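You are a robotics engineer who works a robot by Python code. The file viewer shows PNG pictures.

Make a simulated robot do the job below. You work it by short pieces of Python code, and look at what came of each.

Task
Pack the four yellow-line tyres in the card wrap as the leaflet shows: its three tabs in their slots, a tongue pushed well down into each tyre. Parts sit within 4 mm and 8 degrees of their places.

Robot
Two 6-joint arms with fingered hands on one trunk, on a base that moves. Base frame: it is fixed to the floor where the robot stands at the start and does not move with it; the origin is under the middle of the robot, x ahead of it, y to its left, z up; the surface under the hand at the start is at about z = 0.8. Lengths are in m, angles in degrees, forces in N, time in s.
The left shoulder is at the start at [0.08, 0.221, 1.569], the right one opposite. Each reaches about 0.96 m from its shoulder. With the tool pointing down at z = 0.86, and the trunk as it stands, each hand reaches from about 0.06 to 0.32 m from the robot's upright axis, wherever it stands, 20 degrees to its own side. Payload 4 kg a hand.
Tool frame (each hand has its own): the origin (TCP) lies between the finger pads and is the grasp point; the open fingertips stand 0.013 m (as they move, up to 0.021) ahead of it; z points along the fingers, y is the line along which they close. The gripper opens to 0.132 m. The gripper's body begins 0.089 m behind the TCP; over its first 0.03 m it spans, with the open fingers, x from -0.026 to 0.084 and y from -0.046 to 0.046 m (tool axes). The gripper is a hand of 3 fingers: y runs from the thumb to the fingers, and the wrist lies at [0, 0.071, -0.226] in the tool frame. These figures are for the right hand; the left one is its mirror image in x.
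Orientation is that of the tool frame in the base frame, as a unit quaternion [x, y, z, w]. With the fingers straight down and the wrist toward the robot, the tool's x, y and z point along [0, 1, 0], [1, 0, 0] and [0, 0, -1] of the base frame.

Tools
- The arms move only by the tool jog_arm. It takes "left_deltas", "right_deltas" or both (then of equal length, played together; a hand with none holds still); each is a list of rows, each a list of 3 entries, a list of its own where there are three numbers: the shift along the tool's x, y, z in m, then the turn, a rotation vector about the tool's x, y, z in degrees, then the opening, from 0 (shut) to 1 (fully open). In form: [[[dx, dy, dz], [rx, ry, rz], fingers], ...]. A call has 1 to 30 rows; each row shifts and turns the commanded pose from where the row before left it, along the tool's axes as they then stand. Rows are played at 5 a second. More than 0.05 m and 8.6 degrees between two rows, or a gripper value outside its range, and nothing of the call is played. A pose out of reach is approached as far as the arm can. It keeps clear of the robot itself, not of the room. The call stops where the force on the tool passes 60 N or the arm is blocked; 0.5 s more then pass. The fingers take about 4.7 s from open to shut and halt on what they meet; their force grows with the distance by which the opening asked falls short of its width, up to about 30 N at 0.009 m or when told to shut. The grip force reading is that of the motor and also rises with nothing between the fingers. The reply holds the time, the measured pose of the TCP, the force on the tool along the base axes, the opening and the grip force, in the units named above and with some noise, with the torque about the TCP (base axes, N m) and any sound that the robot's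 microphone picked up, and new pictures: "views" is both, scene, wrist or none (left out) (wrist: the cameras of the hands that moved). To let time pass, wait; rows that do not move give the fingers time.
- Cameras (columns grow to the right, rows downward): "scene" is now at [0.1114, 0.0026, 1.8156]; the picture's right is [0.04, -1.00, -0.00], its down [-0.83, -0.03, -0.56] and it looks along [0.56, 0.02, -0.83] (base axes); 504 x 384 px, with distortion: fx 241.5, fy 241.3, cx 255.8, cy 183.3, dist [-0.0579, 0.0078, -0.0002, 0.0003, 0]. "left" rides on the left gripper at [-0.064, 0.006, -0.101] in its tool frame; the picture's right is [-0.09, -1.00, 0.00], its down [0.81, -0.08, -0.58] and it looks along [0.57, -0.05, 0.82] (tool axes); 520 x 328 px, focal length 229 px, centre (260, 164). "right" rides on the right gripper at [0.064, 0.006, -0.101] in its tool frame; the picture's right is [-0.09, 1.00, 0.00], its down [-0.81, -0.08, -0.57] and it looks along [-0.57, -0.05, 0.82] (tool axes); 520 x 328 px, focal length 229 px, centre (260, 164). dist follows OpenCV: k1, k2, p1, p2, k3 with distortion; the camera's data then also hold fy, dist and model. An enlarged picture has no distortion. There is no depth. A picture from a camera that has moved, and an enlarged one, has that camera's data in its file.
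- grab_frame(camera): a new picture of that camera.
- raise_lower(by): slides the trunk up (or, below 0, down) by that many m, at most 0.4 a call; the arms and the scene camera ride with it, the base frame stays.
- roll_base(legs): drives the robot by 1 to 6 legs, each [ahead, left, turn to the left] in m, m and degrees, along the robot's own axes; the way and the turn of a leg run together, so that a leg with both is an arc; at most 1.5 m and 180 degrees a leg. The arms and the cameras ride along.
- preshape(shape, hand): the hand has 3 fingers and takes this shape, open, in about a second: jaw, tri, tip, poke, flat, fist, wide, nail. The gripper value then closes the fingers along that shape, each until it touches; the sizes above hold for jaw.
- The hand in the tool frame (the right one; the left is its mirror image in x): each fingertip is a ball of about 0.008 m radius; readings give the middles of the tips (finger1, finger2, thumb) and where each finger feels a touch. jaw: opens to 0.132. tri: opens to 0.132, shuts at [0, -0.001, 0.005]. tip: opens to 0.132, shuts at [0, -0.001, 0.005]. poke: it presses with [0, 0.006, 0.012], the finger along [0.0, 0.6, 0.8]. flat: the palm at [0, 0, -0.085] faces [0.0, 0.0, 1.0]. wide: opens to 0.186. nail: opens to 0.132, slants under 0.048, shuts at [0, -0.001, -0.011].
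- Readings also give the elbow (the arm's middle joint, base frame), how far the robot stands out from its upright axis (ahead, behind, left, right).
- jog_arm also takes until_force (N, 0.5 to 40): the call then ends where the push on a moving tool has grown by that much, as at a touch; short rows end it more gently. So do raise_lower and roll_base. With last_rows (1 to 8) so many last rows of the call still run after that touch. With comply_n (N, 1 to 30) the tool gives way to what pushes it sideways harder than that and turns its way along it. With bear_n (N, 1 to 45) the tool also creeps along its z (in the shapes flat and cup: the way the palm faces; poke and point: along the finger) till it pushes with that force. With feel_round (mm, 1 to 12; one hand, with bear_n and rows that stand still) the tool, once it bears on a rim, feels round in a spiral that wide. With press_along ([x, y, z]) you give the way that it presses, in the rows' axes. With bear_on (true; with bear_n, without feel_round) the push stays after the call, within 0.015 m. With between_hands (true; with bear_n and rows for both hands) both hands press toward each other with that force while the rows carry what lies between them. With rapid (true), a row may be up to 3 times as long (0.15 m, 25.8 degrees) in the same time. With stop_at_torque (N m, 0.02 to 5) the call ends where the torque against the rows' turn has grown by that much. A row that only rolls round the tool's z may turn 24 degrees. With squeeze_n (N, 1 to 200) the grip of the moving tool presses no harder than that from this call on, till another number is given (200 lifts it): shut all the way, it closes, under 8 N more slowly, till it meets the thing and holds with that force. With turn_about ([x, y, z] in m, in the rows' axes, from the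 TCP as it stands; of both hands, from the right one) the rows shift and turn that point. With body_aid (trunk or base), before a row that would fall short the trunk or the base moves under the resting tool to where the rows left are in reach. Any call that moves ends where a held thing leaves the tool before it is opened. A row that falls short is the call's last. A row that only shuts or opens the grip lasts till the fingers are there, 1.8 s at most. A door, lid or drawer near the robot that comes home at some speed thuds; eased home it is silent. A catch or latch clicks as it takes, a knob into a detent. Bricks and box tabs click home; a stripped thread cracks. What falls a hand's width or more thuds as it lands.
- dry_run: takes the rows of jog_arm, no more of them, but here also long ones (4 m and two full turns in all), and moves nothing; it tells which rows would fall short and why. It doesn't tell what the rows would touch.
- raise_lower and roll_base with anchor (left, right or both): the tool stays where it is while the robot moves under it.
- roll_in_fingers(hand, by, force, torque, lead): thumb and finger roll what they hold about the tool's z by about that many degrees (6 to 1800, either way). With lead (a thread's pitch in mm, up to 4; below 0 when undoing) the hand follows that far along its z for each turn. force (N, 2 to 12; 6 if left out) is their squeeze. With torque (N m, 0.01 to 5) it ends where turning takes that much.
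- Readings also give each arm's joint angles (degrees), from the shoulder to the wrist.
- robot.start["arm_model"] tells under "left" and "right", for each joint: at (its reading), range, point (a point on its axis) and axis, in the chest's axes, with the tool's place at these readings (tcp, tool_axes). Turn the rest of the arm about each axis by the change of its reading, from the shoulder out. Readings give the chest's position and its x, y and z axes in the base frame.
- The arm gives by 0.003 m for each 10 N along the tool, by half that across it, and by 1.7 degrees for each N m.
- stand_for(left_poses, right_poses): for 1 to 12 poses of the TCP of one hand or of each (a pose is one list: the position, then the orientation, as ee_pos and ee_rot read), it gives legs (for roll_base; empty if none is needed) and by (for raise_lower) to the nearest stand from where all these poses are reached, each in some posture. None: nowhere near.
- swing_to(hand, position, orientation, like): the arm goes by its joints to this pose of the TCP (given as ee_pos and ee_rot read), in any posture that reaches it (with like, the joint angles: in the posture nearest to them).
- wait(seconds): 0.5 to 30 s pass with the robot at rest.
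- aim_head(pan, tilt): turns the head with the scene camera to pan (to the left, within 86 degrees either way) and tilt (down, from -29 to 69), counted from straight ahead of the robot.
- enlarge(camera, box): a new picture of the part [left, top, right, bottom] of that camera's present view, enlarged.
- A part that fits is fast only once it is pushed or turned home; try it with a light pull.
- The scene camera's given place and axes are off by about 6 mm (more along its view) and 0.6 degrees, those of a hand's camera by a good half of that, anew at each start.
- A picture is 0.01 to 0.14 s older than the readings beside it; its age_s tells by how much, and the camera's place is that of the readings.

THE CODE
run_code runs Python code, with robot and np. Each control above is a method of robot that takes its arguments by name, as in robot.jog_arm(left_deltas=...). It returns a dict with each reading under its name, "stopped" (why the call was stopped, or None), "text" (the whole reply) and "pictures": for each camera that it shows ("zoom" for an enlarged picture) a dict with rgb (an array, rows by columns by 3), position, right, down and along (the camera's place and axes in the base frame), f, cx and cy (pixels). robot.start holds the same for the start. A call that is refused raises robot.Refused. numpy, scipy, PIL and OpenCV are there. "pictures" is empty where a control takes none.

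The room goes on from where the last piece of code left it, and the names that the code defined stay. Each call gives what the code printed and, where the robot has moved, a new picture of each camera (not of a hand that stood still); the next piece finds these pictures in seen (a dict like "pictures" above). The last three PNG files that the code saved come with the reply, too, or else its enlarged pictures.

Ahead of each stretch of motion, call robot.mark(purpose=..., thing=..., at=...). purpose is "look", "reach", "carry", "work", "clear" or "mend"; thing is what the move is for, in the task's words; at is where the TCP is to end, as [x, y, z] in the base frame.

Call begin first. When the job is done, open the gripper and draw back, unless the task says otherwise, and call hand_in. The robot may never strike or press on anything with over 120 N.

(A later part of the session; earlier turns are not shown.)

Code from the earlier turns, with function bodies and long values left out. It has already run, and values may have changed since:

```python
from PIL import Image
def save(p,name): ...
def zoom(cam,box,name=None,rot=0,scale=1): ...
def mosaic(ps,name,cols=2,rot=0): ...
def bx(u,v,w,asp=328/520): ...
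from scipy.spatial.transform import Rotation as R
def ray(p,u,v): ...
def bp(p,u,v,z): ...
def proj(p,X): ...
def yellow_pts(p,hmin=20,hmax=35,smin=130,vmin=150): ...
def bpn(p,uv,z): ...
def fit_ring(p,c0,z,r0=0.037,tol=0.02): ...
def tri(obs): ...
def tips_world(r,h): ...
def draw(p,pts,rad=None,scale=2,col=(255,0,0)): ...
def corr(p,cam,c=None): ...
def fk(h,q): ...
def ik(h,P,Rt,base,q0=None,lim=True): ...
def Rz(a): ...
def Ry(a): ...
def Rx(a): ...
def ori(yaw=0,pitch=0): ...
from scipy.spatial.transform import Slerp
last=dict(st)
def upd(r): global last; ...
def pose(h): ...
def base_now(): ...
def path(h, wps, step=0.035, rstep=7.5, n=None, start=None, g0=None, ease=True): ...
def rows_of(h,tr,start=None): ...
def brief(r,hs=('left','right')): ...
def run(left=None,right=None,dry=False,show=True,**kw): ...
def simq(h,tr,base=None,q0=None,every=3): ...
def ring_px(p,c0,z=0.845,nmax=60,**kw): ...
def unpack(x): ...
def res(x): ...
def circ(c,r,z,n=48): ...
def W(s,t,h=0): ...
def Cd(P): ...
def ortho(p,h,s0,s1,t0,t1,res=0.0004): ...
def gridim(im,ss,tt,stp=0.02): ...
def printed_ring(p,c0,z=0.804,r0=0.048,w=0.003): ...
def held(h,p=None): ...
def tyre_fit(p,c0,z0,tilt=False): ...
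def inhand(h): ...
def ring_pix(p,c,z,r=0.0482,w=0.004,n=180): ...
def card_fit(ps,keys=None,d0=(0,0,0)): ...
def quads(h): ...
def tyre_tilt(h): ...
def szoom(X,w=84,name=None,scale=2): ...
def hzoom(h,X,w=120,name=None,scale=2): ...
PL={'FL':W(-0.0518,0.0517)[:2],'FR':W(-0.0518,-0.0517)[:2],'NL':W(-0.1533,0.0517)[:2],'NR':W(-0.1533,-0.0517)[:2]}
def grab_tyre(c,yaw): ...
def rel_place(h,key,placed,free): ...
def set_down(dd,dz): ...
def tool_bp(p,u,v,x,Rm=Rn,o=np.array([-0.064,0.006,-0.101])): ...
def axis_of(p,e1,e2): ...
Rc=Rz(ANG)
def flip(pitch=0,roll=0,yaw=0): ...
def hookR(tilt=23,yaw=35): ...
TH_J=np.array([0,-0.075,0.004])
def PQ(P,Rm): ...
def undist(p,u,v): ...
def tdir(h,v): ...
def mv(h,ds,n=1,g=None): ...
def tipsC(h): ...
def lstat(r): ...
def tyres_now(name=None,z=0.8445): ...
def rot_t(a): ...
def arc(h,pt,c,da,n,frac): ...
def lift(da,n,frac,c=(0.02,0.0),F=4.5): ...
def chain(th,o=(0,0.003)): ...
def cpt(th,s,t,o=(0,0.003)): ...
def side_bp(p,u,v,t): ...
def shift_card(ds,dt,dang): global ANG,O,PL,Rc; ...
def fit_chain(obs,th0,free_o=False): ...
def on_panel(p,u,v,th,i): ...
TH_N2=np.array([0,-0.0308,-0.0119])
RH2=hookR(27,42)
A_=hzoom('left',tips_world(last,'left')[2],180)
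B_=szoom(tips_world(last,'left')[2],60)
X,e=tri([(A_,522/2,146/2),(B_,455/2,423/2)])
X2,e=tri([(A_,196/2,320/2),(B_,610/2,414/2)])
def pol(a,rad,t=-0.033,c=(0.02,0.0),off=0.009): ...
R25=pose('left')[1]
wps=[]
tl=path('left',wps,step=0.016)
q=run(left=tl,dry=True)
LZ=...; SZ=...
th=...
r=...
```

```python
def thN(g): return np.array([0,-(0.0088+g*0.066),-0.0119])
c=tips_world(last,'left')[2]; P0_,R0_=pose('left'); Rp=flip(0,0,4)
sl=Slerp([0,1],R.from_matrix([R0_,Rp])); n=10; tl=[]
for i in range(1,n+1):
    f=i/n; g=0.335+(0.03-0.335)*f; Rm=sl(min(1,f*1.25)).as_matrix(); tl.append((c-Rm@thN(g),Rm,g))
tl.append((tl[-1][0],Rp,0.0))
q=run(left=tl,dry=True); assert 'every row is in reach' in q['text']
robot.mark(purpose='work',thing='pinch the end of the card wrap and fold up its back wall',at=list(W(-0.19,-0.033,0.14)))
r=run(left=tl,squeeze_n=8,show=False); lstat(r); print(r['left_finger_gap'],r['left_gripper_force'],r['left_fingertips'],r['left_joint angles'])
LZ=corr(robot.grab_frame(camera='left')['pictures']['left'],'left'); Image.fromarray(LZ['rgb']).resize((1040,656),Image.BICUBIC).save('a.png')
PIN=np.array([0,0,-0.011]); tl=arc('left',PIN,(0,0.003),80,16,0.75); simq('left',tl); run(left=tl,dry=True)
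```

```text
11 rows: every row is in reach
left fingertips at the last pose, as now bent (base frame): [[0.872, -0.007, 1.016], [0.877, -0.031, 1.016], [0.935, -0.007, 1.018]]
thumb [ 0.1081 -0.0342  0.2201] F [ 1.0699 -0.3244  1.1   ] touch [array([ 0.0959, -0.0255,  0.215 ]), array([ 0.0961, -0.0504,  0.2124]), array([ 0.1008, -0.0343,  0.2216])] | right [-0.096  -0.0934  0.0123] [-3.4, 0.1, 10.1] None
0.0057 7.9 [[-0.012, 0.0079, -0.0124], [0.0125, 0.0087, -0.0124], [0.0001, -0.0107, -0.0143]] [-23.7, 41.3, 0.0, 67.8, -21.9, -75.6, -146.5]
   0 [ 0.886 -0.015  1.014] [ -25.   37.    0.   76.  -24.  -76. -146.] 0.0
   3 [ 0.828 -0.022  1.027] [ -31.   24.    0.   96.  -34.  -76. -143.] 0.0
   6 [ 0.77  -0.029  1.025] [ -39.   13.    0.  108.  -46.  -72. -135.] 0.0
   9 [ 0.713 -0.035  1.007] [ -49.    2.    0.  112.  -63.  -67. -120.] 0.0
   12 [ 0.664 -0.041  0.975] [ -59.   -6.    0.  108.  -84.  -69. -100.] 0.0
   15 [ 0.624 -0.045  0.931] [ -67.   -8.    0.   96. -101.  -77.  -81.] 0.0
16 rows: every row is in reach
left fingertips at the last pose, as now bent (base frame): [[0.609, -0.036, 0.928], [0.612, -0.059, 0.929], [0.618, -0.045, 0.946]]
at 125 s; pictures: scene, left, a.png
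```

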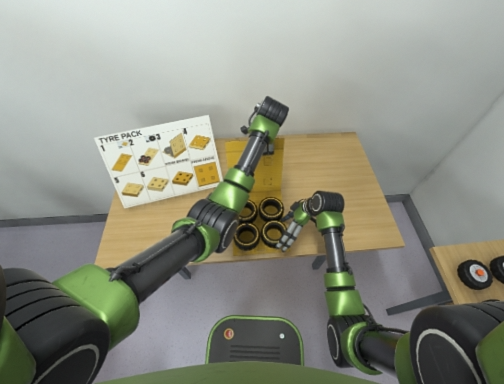

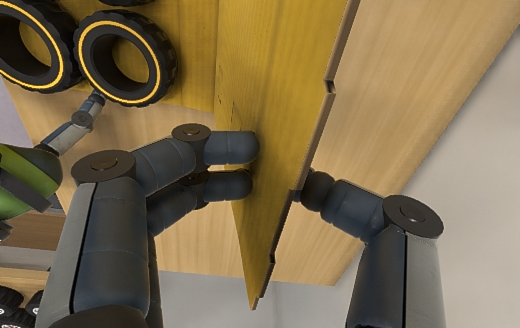

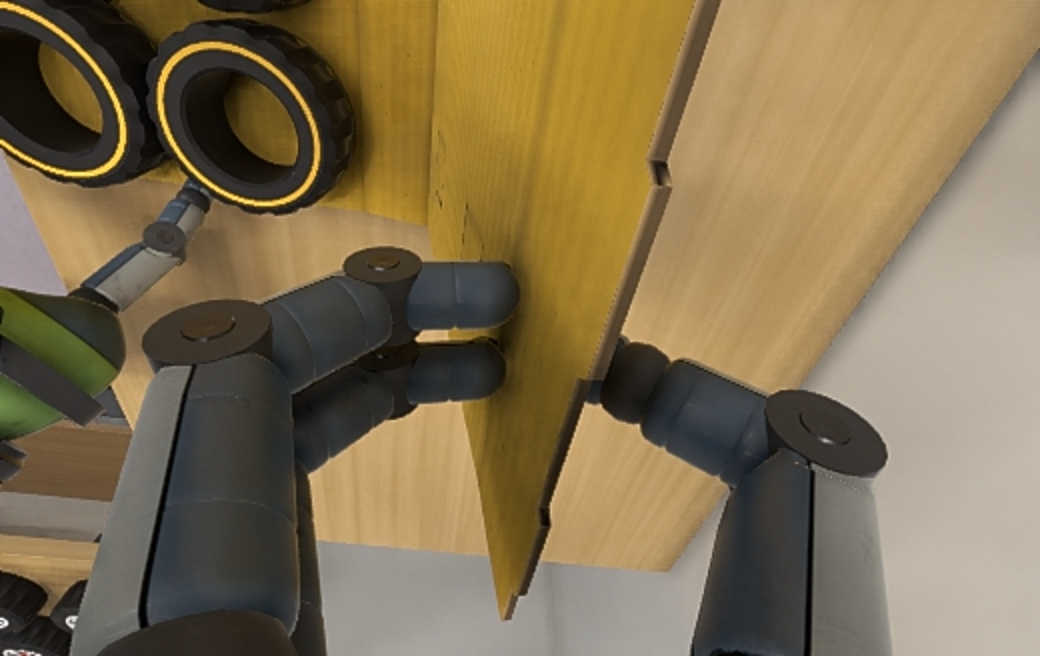

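```python
def ease_arc(h,pt,c,da,n,frac):
    fine=arc(h,pt,c,da,200,frac); w=np.ones(n); w[0]=w[-1]=.35; w[1]=w[-2]=.75
    return [fine[int(round(x*200))-1] for x in np.cumsum(w)/w.sum()]
tl=ease_arc('left',PIN,(0,0.003),54,18,0.7)
r=run(left=tl+[tl[-1]]*2,show=False); lstat(r); print(r['left_finger_gap'],r['left_gripper_force'],r['left_ft_torque']); tyres_now()
LZ=corr(robot.grab_frame(camera='left')['pictures']['left'],'left'); Image.fromarray(LZ['rgb']).resize((1040,656),Image.BICUBIC).save('a.png')
RZ=corr(robot.grab_frame(camera='right')['pictures']['right'],'right'); Image.fromarray(RZ['rgb']).resize((1040,656),Image.BICUBIC).save('b.png')
SZ=szoom(W(-0.07,-0.0,0.08),130,'c.png')
```

```text
thumb [-0.1101 -0.0339  0.2163] F [ 1.2315 -3.6446 -0.1   ] touch [array([-0.1158, -0.0232,  0.2099]), array([-0.1168, -0.0468,  0.2091]), array([-0.1145, -0.0343,  0.2121])] | right [-0.0942 -0.0931  0.0143] [-2.0, 1.6, 10.1] None
0.0027 8.0 [0.04, 0.0, -0.02]
FL [-0.0012  0.0013] 0.0401 15.0 | FR [-0.0002  0.0025] 0.0384 7.0 | NL [-0.0013 -0.    ] 0.04 36.0 | NR [0.0004 0.0012] 0.0398 9.0 |
at 129 s; pictures: scene, left, a.png, b.png, c.png
```

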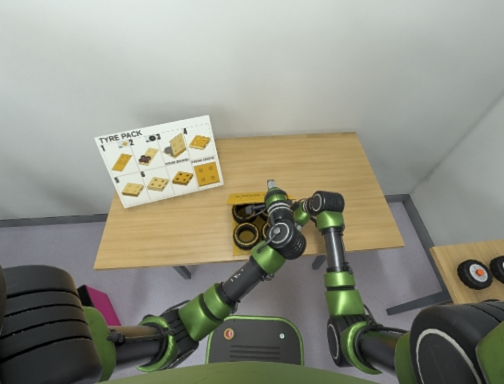

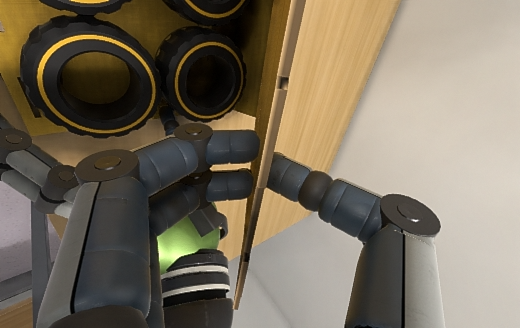

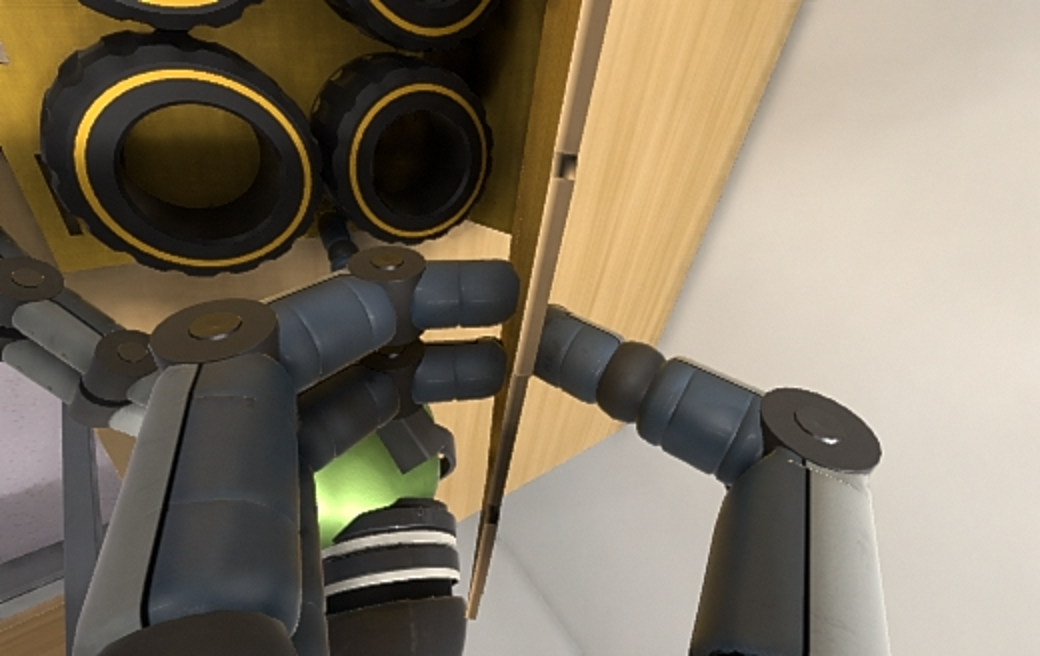

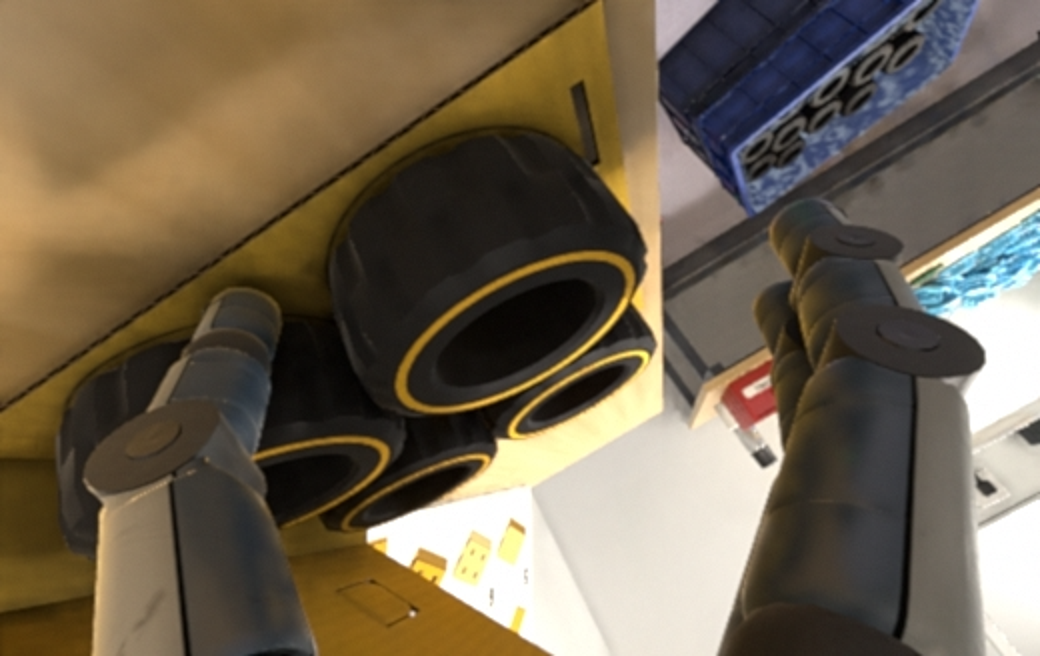

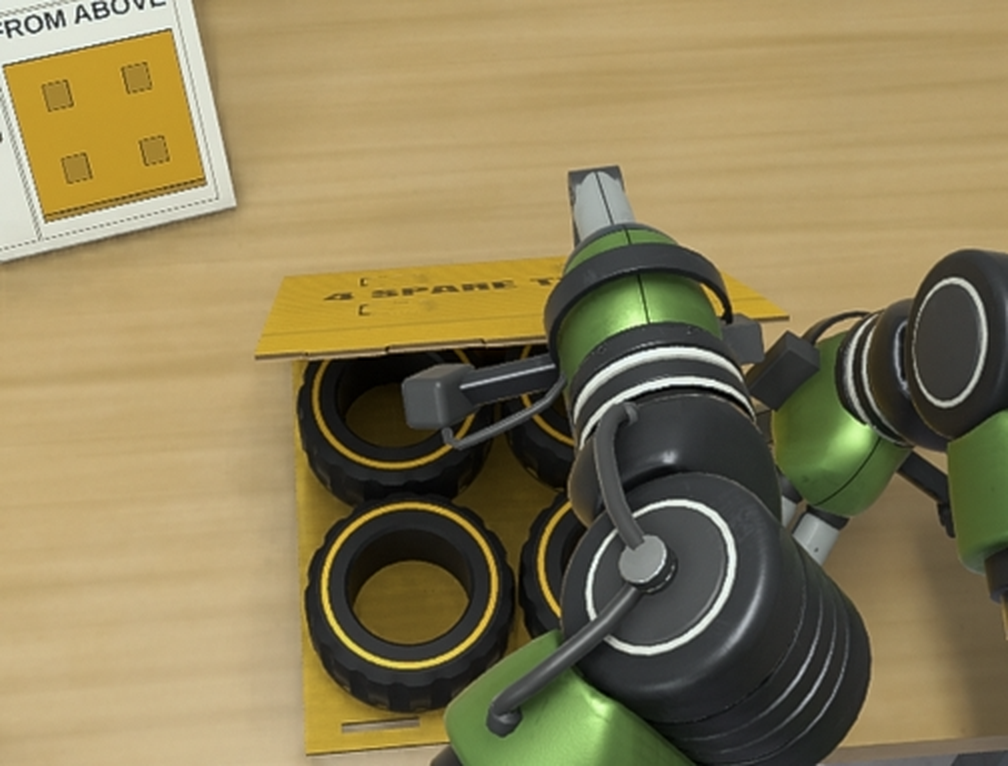

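```python
shift_card(-0.0006,0.0007,0.45); tyres_now()
print('floor corners',Cd(bp(SZ,306/2,754/2,0.8035)),Cd(bp(RZ,602/2,3/2,0.8035)),Cd(bp(LZ,63/2,271/2,0.8035)))
print('crease2',side_bp(LZ,511/2,235/2,-0.1055),side_bp(RZ,367/2,541/2,0.1055),side_bp(SZ,285/2,277/2,0.1055),'crease1',side_bp(LZ,468/2,221/2,-0.1055))
th=fit_chain([(LZ,0.0455,-0.1055,(511,235)),(LZ,0.2978,-0.1055,(468,617)),(RZ,0.0455,0.1055,(367,541)),(RZ,0.1163,0.0647,(418,612)),(RZ,0.082,0.0647,(373,579)),(SZ,0.2978,0.1055,(255,359))],np.array([60,65,0.])); print(chain(th)[0])
P_,R_=pose('left'); print(Cd(P_+R_@PIN),Rc.T@R_)
```

```text
FL [-0.0001  0.0002] 0.0401 15.0 | FR [ 0.0102 -0.0149] 0.0569 6.0 | NL [-0.0003 -0.0003] 0.0401 36.0 | NR [0.0005 0.0005] 0.0401 9.0 | 
floor corners [-0.2171  0.1048  0.003 ] [-0.2148 -0.1057  0.003 ] [-0.2171 -0.1041  0.003 ]
crease2 [ 0.0219 -0.1055  0.0391] [0.02   0.1055 0.0382] [0.0296 0.1055 0.0314] crease1 [ 0.0046 -0.1055  0.0085]
angles [ 58.5618  73.8782 -14.6607] rms px 1.6294540528155879
[array([0.   , 0.003]), array([0.0237, 0.0418]), array([-0.1163,  0.195 ]), array([-0.1372,  0.2346])]
[-0.1149 -0.0352  0.2089] [[ 0.044  -0.7926  0.6082]
 [-0.9983 -0.0583 -0.0038]
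 [ 0.0385 -0.607  -0.7938]]
at 129 s; pictures: 295_zoom.png
```

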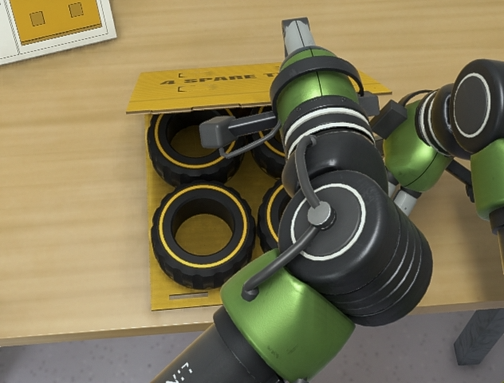

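```python
def hand_pts(h,P,Rm,shape='jaw',g=1.0):
    y=0.0088+g*0.066; S=[]
    def seg(a,b,r,n=4): S.extend([(*(np.array(a)+(np.array(b)-np.array(a))*f),r) for f in np.linspace(0,1,n)])
    if shape=='jaw': f=[(y,0.005),(y+0.012*(1-g)-0.002,-0.017),(0.045+0.018*g,-0.046),(0.025,-0.095)]; t=[(-a,b) for a,b in f]
    else: f=[(y,-0.011),(y+0.02,-0.02),(y+0.042,-0.043),(0.025,-0.095)]; t=[(-y,-0.012),(-y-0.015,-0.028),(-y-0.04,-0.05),(-0.025,-0.095)]
    for x,c in((-0.012,f),(0.012,f),(0,t)):
        for i,r_ in enumerate((0.009,0.011,0.012)): seg((x,*c[i]),(x,*c[i+1]),r_)
    sg=1 if h=='right' else -1
    seg((0,-0.016,-0.115),(0,0.016,-0.115),0.032,3); S.append((sg*0.07,0.003,-0.105,0.02)); seg((0,0.02,-0.165),(0,0.071,-0.226),0.045); S.append((0,0.071,-0.226,0.065))
    S=np.array(S); return P+S[:,:3]@Rm.T,S[:,3]
def hh(a,b): return (np.linalg.norm(a[0][:,None]-b[0][None],axis=2)-a[1][:,None]-b[1][None]).min()
def hcard(a,th):
    X=np.array([cpt(th,s,t) for s in np.linspace(0,0.3,41) for t in np.linspace(-0.1055,0.1055,29)])
    return (np.linalg.norm(a[0][:,None]-X[None],axis=2)-a[1][:,None]).min()-0.003
def braceR(lid_extra=0): return rot_t(-lid_extra)@flip(3,28,-27)
RB=braceR(); TB=W(0.0125,-0.03,0.044); PB=TB-RB@TH_J
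print('brace tips',[Cd(PB+RB@np.array(v)) for v in([0.012,0.074,0.005],[-0.012,0.074,0.005],[0,0.071,-0.226],[0.084,0,-0.089])])
RB15=braceR(17); pr,Rr=pose('right'); tb=tips_world(last,'right')[2]
tr=path('right',[(W(-0.096,-0.135,0.032)-Rr@TH_J,Rr,1),(W(-0.075,-0.19,0.05)-Rr@TH_J,Rr,1),(W(0.005,-0.185,0.07)-RB15@TH_J,RB15,1),(W(0.028,-0.10,0.068)-RB15@TH_J,RB15,1),(W(0.024,-0.03,0.054)-RB15@TH_J,RB15,1)],n=24)
P_,R_=pose('left'); X0=Cd(P_+R_@PIN); tl=[]; ths=[]
def pinpos(t1,t2,t3):
    pts,d=chain([t1,t2,t3]); q=pts[2]+0.0125*d[2]+0.0015*np.array([d[2][1],-d[2][0]]); return q
e0=X0[[0,2]]-pinpos(*th); print('model offset',e0)
for i in range(24):
    f=np.clip((i-4)/11,0,1); f=f*f*(3-2*f); t_=th+(np.array([89,75,-8])-th)*f; q=pinpos(*t_)+e0*(1-f)
    Rm=rot_t(37*f)@R_; tl.append((W(q[0],X0[1]-0.0015,q[1])-Rm@PIN,Rm,0.0)); ths.append(t_)
for i in range(0,24):
    a=hand_pts('left',*tl[i][:2],'nail',0.03); b=hand_pts('right',*tr[i][:2]); print(i,round(hh(a,b),3),round(hcard(b,ths[i]),3),round((b[0][:,2]-b[1]).min()-0.8005,3),end=' | ')
print(); simq('left',tl,every=6); simq('right',tr,every=4); run(tl,tr,dry=True)
```

```text
brace tips [array([-0.1255,  0.0242,  0.0635]), array([-0.1146,  0.0428,  0.074 ]), array([-0.1294, -0.0761,  0.2719]), array([-0.0972, -0.107 ,  0.102 ])]
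model offset [0.0059 0.0022]
0 0.064 0.023 0.006 | 1 0.07 0.033 0.011 | 2 0.075 0.046 0.018 | 3 0.081 0.057 0.024 | 4 0.091 0.07 0.029 | 5 0.1 0.084 0.033 | 6 0.101 0.085 0.038 | 7 0.094 0.073 0.042 | 8 0.083 0.053 0.046 | 9 0.075 0.032 0.051 | 10 0.075 0.014 0.055 | 11 0.083 0.017 0.059 | 12 0.094 0.027 0.06 | 13 0.099 0.03 0.06 | 14 0.099 0.032 0.06 | 15 0.097 0.035 0.06 | 16 0.093 0.026 0.059 | 17 0.091 0.02 0.059 | 18 0.091 0.021 0.058 | 19 0.093 0.021 0.056 | 20 0.095 0.019 0.053 | 21 0.098 0.016 0.049 | 22 0.101 0.013 0.046 | 23 0.102 0.011 0.044 | 
   0 [ 0.7   -0.038  1.001] [ -50.    0.    0.  112.  -65.  -68. -119.] 0.0
   6 [ 0.69  -0.039  0.995] [ -53.   -2.    0.  112.  -70.  -68. -114.] 0.0
   12 [ 0.622 -0.048  0.93 ] [ -69.   -7.    0.   89. -109.  -81.  -75.] 0.0
   18 [ 0.61  -0.049  0.91 ] [ -71.   -5.    0.   79. -116.  -89.  -67.] 0.0
   23 [ 0.61  -0.049  0.91 ] [ -71.   -5.    0.   79. -116.  -89.  -67.] 0.0
   0 [ 0.653 -0.091  0.85 ] [  -3.    0.    0.   99.   19.  -77. -155.] 0.0
   4 [ 0.662 -0.149  0.873] [   6.    2.    0.  101.   22.  -83. -162.] 0.0
   8 [ 0.704 -0.177  0.891] [   8.    9.    0.   96.   19.  -86. -161.] 0.0
   12 [ 0.767 -0.151  0.906] [   1.   18.    0.   88.    8.  -86. -149.] 0.0
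   16 [ 0.779 -0.091  0.905] [  -6.   21.    0.   84.    5.  -84. -143.] 0.0
   20 [ 0.776 -0.025  0.898] [ -13.   22.    0.   81.    3.  -82. -136.] 0.0
   23 [0.768 0.007 0.89 ] [ -17.   22.    0.   80.    1.  -80. -132.] 0.0
24 rows: every row is in reach
left fingertips at the last pose, as now bent (base frame): [[0.595, -0.04, 0.903], [0.598, -0.064, 0.904], [0.599, -0.05, 0.92]]
right fingertips at the last pose, as now bent (base frame): [[0.699, 0.022, 0.908], [0.71, 0.042, 0.914], [0.83, -0.017, 0.847]]
at 129 s; pictures: scene
```

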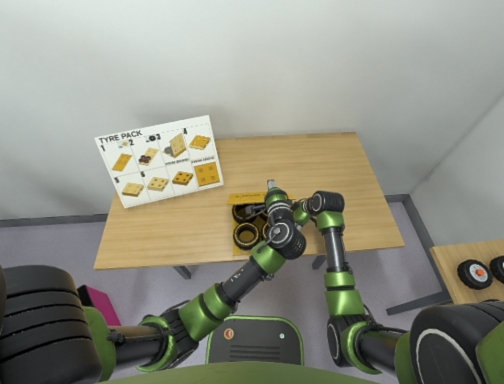

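```python
tl=[(p+Rc@np.array([0.002,0,0])*min(1,max(0,(i-4)/11)),Rm,g) for i,(p,Rm,g) in enumerate(tl)]
robot.mark(purpose='work',thing='fold the back wall up and the lid of the card wrap over the tyres',at=list(tl[-1][0]))
r=run(left=tl[:1],show=False); lstat(r)
TRrest=tr[16:]
r=run(tl[:16],tr[:16],show=False); lstat(r); print(r['left_finger_gap'])
LZ=corr(robot.grab_frame(camera='left')['pictures']['left'],'left'); Image.fromarray(LZ['rgb']).resize((1040,656),Image.BICUBIC).save('a.png')
RZ=corr(robot.grab_frame(camera='right')['pictures']['right'],'right'); Image.fromarray(RZ['rgb']).resize((1040,656),Image.BICUBIC).save('b.png')
SZ=szoom(W(-0.11,-0.0,0.06),120,'c.png')
```

```text
thumb [-0.1102 -0.035   0.2161] F [ 0.1513 -1.2276  0.4   ] touch [array([-0.1167, -0.025 ,  0.2089]), array([-0.1163, -0.0473,  0.2097]), array([-0.1148, -0.036 ,  0.212 ])] | right [-0.0955 -0.0932  0.0126] [-1.8, 1.3, 11.7] None
thumb [-0.2058 -0.0379  0.1178] F [ 0.8811 -0.2091  0.    ] touch [array([-0.2065, -0.0278,  0.1088]), array([-0.2067, -0.0505,  0.1078]), array([-0.2086, -0.0383,  0.1125])] | right [ 0.0174 -0.1477  0.0594] [-0.8, -0.6, 0.0] None
0.0006
at 134 s; pictures: scene, right, left, a.png, b.png, c.png
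```

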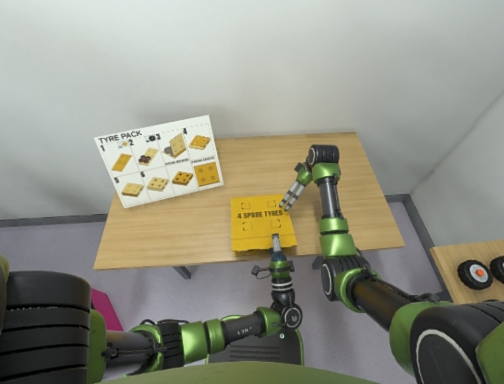

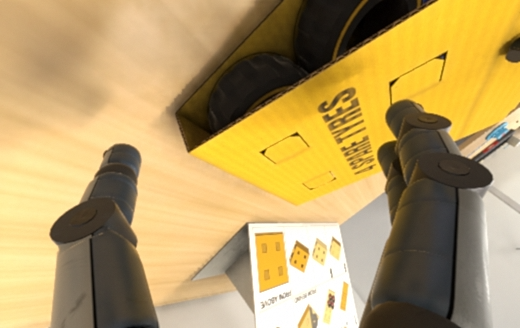

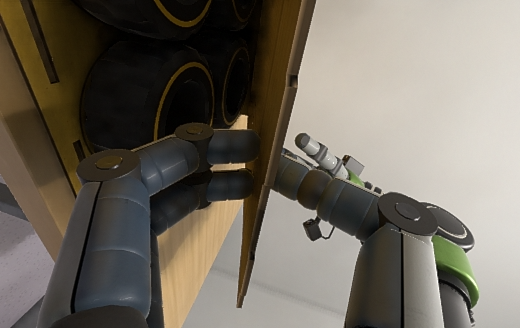

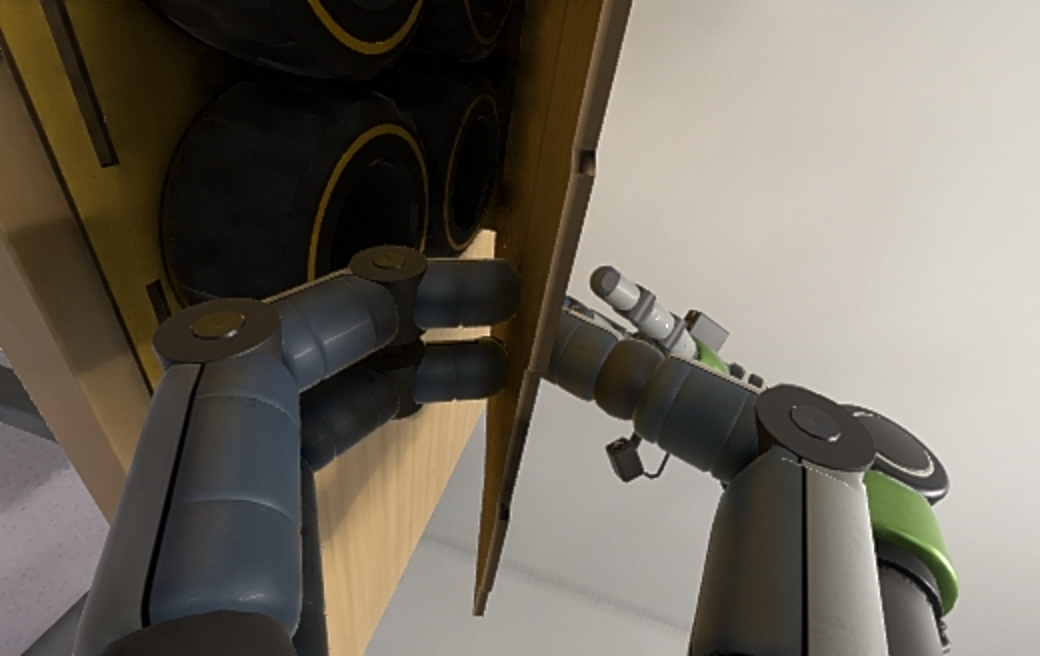

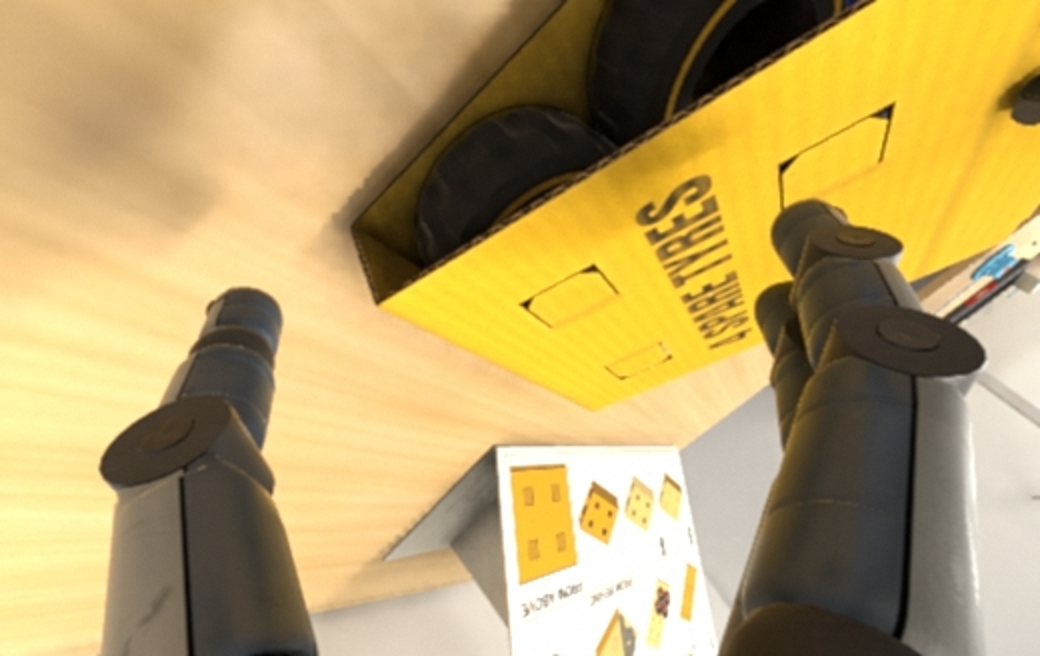

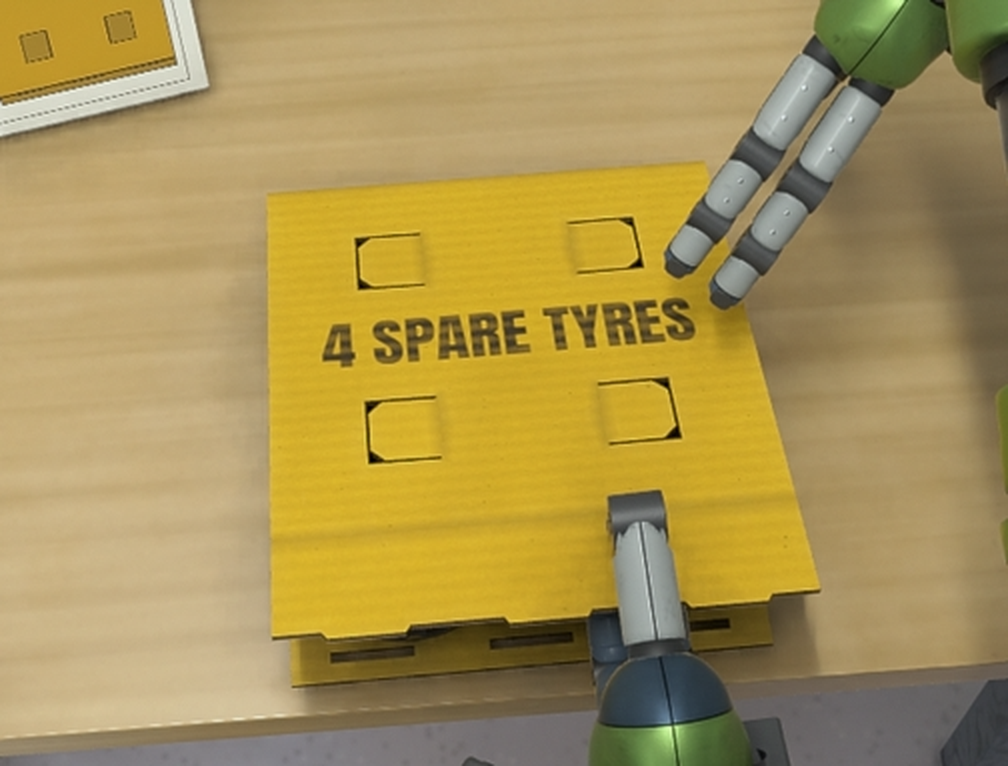

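```python
nl,nr=Cd(bp(SZ,292/2,686/2,0.8035)),Cd(bp(SZ,774/2,645/2,0.8035)); print('floor corners',nl,nr)
RZ2=corr(zoom('right',[150,85,270,161],'a.png',scale=2),'right')
print('outer corners',side_bp(RZ,351/2,228/2,-0.1055),side_bp(RZ,377/2,305/2,-0.1055),side_bp(RZ,592/2,410/2,0.1055),side_bp(RZ,878/2,0,-0.1055),side_bp(RZ,562/2,0,-0.1055))
for n,ob in dict(c2r=[(RZ,377,305),(SZ,705,161)],c2l=[(RZ,592,410),(SZ,268,194)],g4=[(RZ,520,304),(SZ,634,217)],g4b=[(RZ,594,265),(SZ,643,267)],g2=[(RZ,778,166),(SZ,668,377)],g2b=[(RZ,894,103),(SZ,681,438)]).items():
    X,e=tri([(p,u/2,v/2) for p,u,v in ob]); print(n,Cd(X),round(e[0],4))
print('slot in left cam',Cd(bp(LZ,102/2,166/2,0.8035)),Cd(bp(LZ,119/2,163/2,0.8035)))
p=hzoom('left',W(-0.18,-0.02,0.02),220); im=np.clip((p['rgb']/255.)**0.5*330,0,255).astype(np.uint8); p['rgb']=im
draw(p,np.r_[circ(PL['NR'],0.04,0.8445),circ(PL['NL'],0.04,0.8445),circ(PL['NR'],0.0482,0.8035)]).save('b.png')
```

```text
floor corners [-0.2199  0.1016  0.003 ] [-0.2201 -0.109   0.003 ]
outer corners [ 0.0006 -0.1055 -0.0008] [ 0.0045 -0.1055  0.0447] [0.003  0.1055 0.0451] [-0.1537 -0.1055  0.0933] [-0.1196 -0.1055 -0.0042]
c2r [ 0.0026 -0.1085  0.0481] 0.0002
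c2l [0.0025 0.1018 0.0466] 0.0002
g4 [-0.032  -0.0684  0.0599] 0.0005
g4b [-0.0635 -0.0676  0.0689] 0.0007
g2 [-0.1281 -0.0677  0.0883] 0.001
g2b [-0.1609 -0.0676  0.098 ] 0.0009
slot in left cam [-0.2093 -0.0212  0.003 ] [-0.2051 -0.0214  0.003 ]
at 134 s; pictures: a.png, b.png
```

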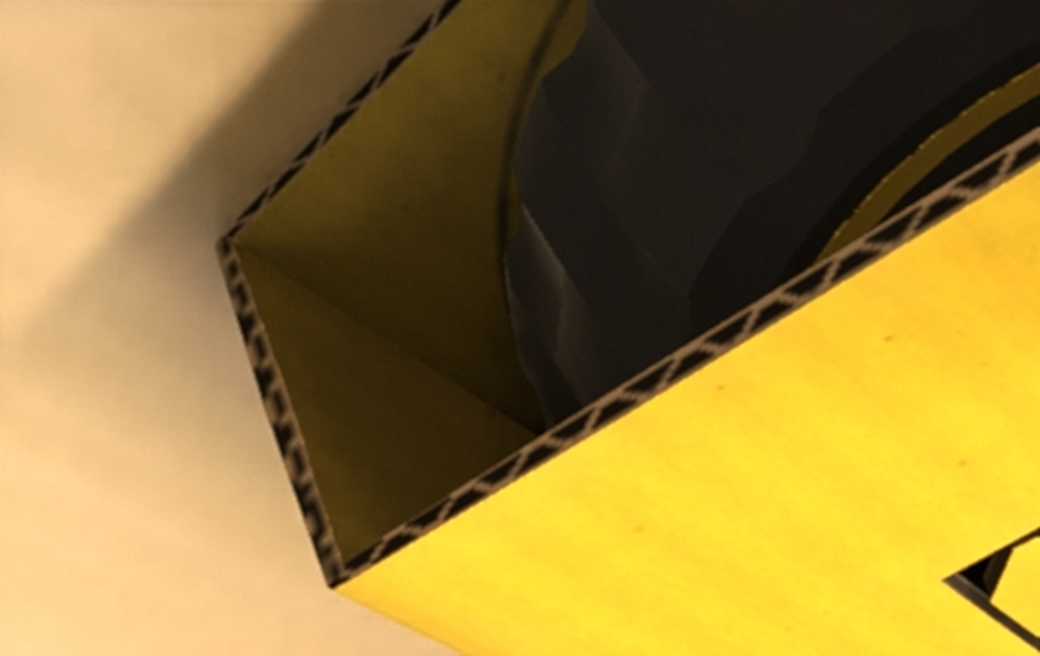

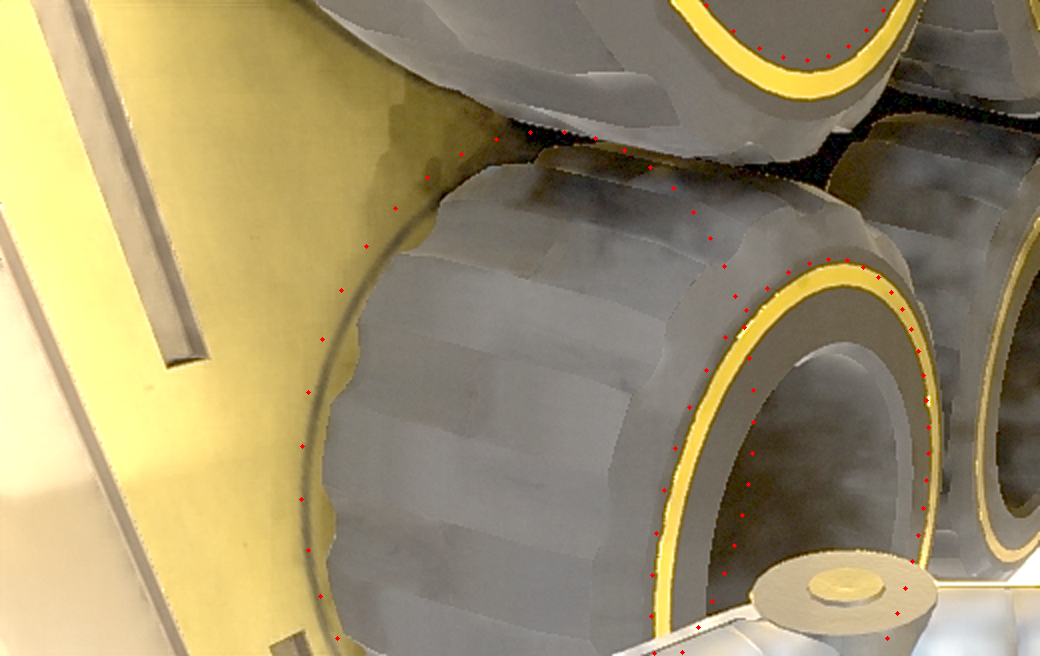

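```python
shift_card(-0.0018,-0.0033,0.0)
RB=flip(5,28,-27); FJ=np.array([0.012,0.074,0.005]); print('finger rel thumb',Rc.T@RB@(FJ-TH_J))
def brace(a,gap=0.0,hh_=0.0405):
    Rm=rot_t(-a)@RB; return (W(0.0105+gap,-0.035,hh_)-Rm@TH_J,Rm,1.0)
b=brace(21,0.005); print(Cd(b[0]+b[1]@FJ),'lid there',0.048+(0.002-Cd(b[0]+b[1]@FJ)[0])*np.tan(np.radians(17)))
tr=path('right',[(W(0.026,-0.095,0.057)-b[1]@TH_J,b[1],1),b],n=10)
robot.mark(purpose='reach',thing='lid and back wall of the card wrap',at=list(b[0]))
r=run(mv('left',[-0.0047,0,-0.002],10),tr,show=False); lstat(r); print(tipsC('right'),r.get('right_touch'))
def allviews():
    global LZ,RZ,SZ
    LZ=corr(robot.grab_frame(camera='left')['pictures']['left'],'left'); Image.fromarray(np.clip((LZ['rgb']/255.)**0.7*280,0,255).astype(np.uint8)).resize((1040,656),Image.BICUBIC).save('a.png')
    RZ=corr(robot.grab_frame(camera='right')['pictures']['right'],'right'); Image.fromarray(RZ['rgb']).resize((1040,656),Image.BICUBIC).save('b.png')
    SZ=szoom(W(-0.12,-0.0,0.04),105,'c.png')
allviews()
```

```text
finger rel thumb [-0.1376  0.0564  0.0152]
[-0.1075  0.0214  0.104 ] lid there 0.08147768987912972
thumb [-0.2088 -0.0336  0.1146] F [ 1.2276  0.1513 -0.5   ] touch [array([-0.2099, -0.0232,  0.106 ]), array([-0.2101, -0.0466,  0.1041]), array([-0.2103, -0.0339,  0.1084])] | right [ 0.0139 -0.0361  0.0416] [-0.5, -0.3, -0.7] None
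[[-0.1074  0.0203  0.1074]
 [-0.0933  0.039   0.1129]
 [ 0.0139 -0.0361  0.0416]] None
at 137 s; pictures: scene, right, left, a.png, b.png, c.png
```

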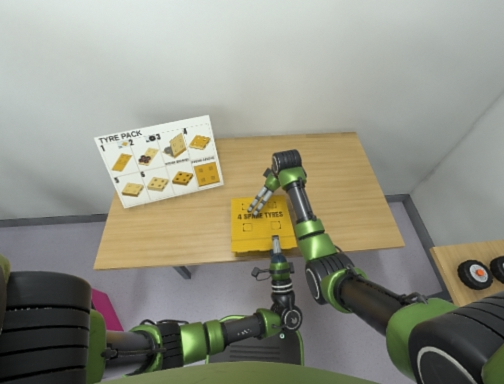

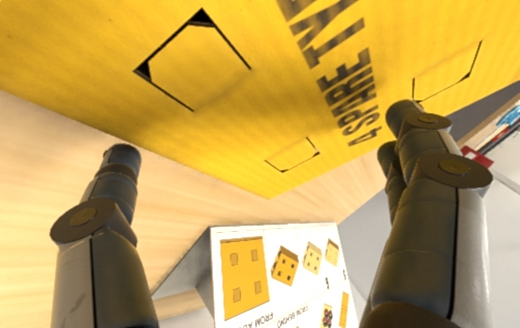

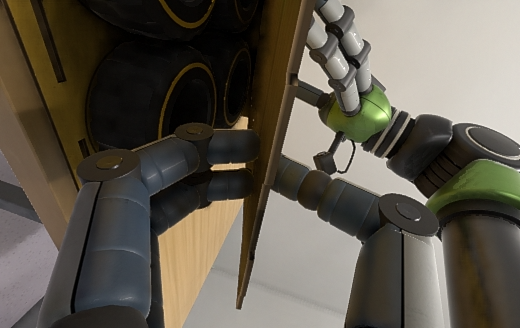

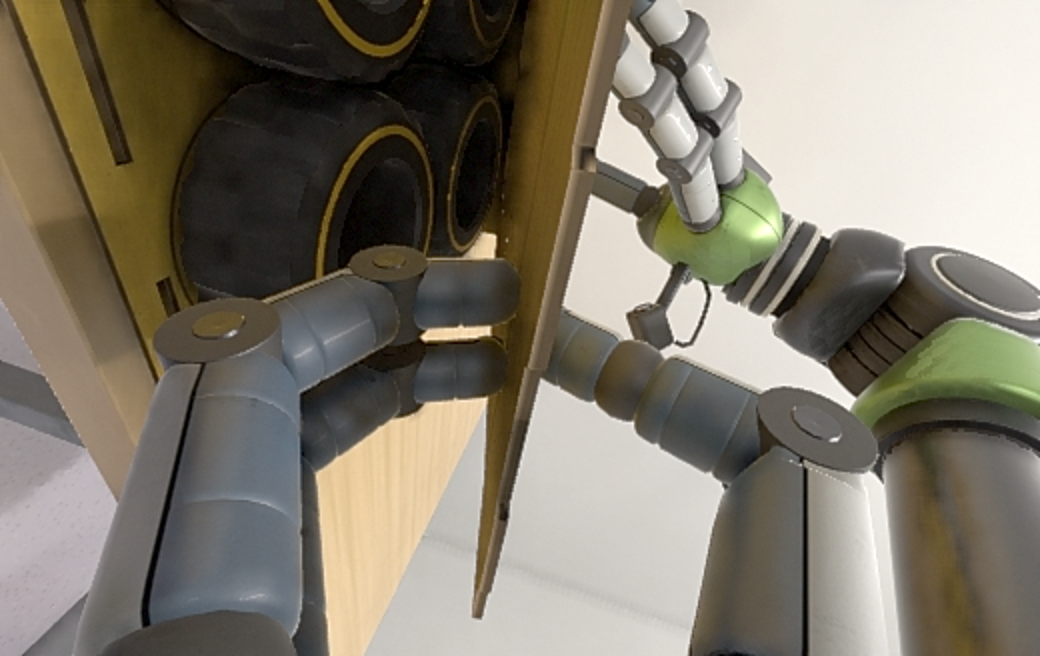

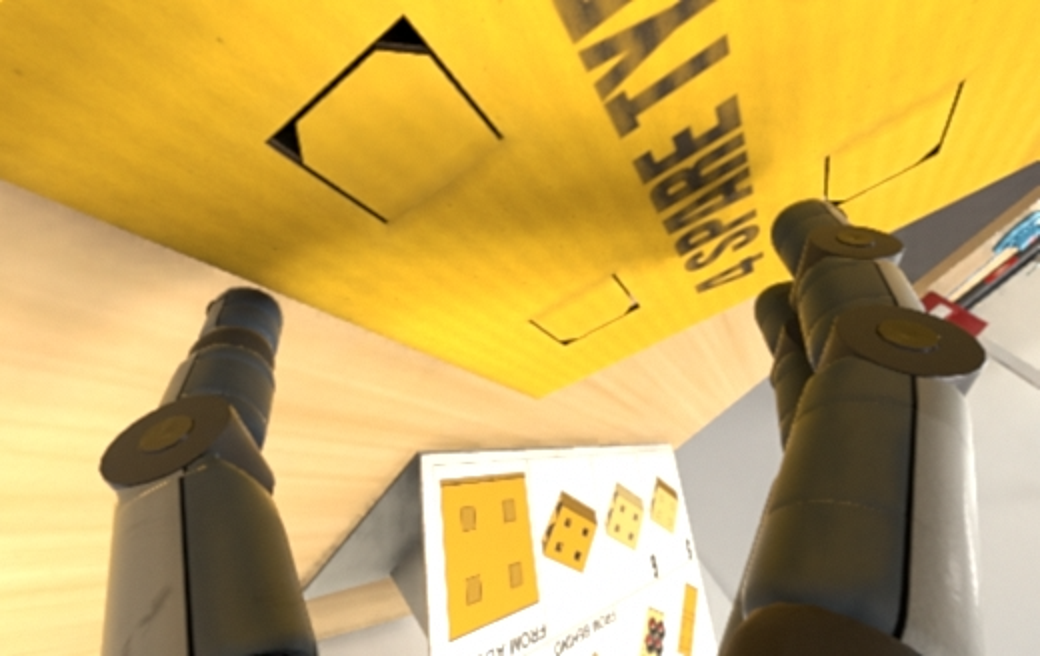

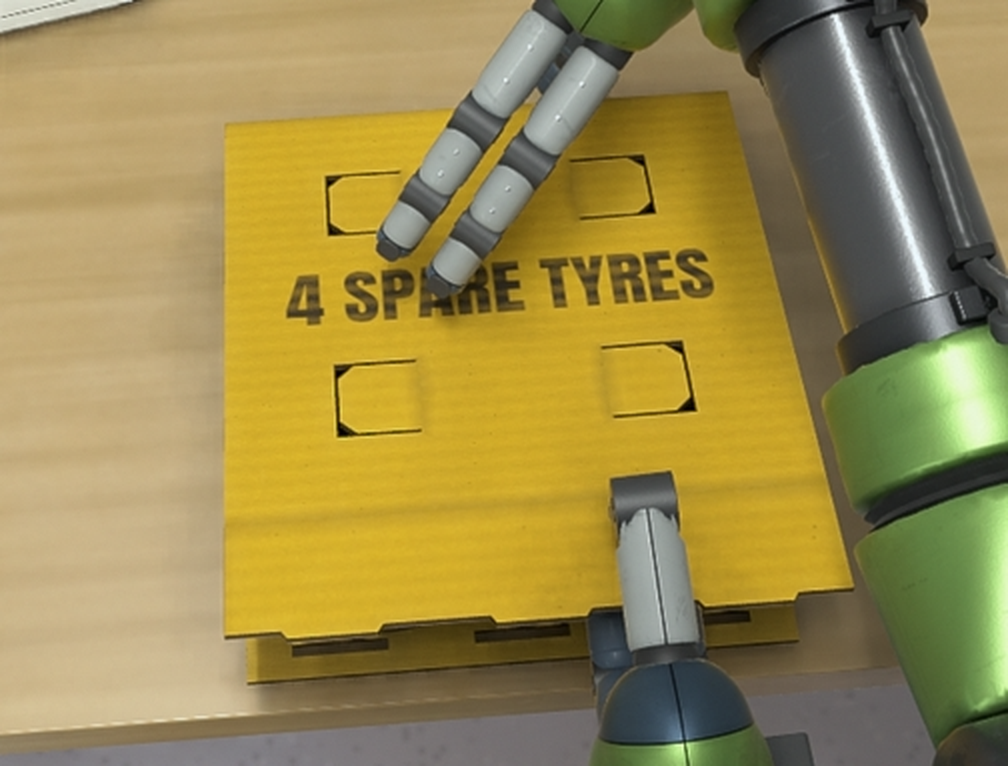

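```python
print('floor corners',Cd(bp(SZ,247/2,683/2,0.8035)),Cd(bp(SZ,799/2,640/2,0.8035)),'crease2',Cd(bp(SZ,225/2,123/2,0.848)),Cd(bp(SZ,726/2,91/2,0.848)))
robot.mark(purpose='work',thing='hold the lid of the card wrap',at=list(brace(14)[0]))
r=run(right=path('right',[brace(14,0.002)],n=5),show=False); lstat(r); print(tipsC('right'),r.get('right_touch'))
P_,R_=pose('left'); Rw=flip(50,0,0)
robot.mark(purpose='clear',thing='end of the card wrap',at=list(W(-0.275,-0.02,0.135)))
tl=[(P_,R_,0.2)]+path('left',[(P_-R_[:,2]*0.05+[0,0,0.003],R_,0.36),(W(-0.268,-0.018,0.135),Rw,0.5)],g0=0.2,n=11)
r=run(left=tl,show=False); lstat(r); print(r['left_fingertips'],r['left_joint angles'])
robot.mark(purpose='work',thing='lay the lid of the card wrap down on the tyres',at=list(brace(1)[0]))
r=run(right=path('right',[brace(1.0,0.0)],n=9),show=False); lstat(r); print(tipsC('right'),r.get('right_touch'))
allviews()
```

```text
floor corners [-0.2188  0.1063  0.003 ] [-0.2206 -0.1042  0.003 ] crease2 [0.0015 0.1044 0.0475] [-0.0008 -0.1058  0.0475]
thumb [-0.2094 -0.0333  0.1169] F [-1.2414  0.5557 -1.2   ] touch [array([-0.2104, -0.0232,  0.1077]), array([-0.2088, -0.0464,  0.1071]), array([-0.2118, -0.0343,  0.1101])] | right [ 0.0115 -0.0362  0.041 ] [1.2, 0.1, 2.5] None
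[[-0.1186  0.021   0.091 ]
 [-0.1041  0.0389  0.0976]
 [ 0.0115 -0.0362  0.041 ]] [[0.015, 0.0779, 0.0107], None, None]
thumb [-0.2399 -0.0194  0.1686] F [0.0488 0.397  0.2   ] touch None | right [ 0.0116 -0.0353  0.0399] [0.4, -0.3, 0.8] None
[[-0.0114, 0.0416, 0.0016], [0.012, 0.0404, 0.0006], [0.0001, -0.0426, -0.0002]] [-81.1, -13.2, 0.0, 107.1, -90.0, -88.2, -93.7]
thumb [-0.24   -0.0194  0.1687] F [-0.0993  0.0122 -0.9   ] touch None | right [ 0.0099 -0.0357  0.0385] [1.1, 0.2, 0.6] None
[[-0.1265  0.0213  0.0563]
 [-0.1159  0.039   0.0671]
 [ 0.0099 -0.0357  0.0385]] [[0.0149, 0.0727, 0.0115], None, None]
at 145 s; pictures: scene, right, left, a.png, b.png, c.png
```

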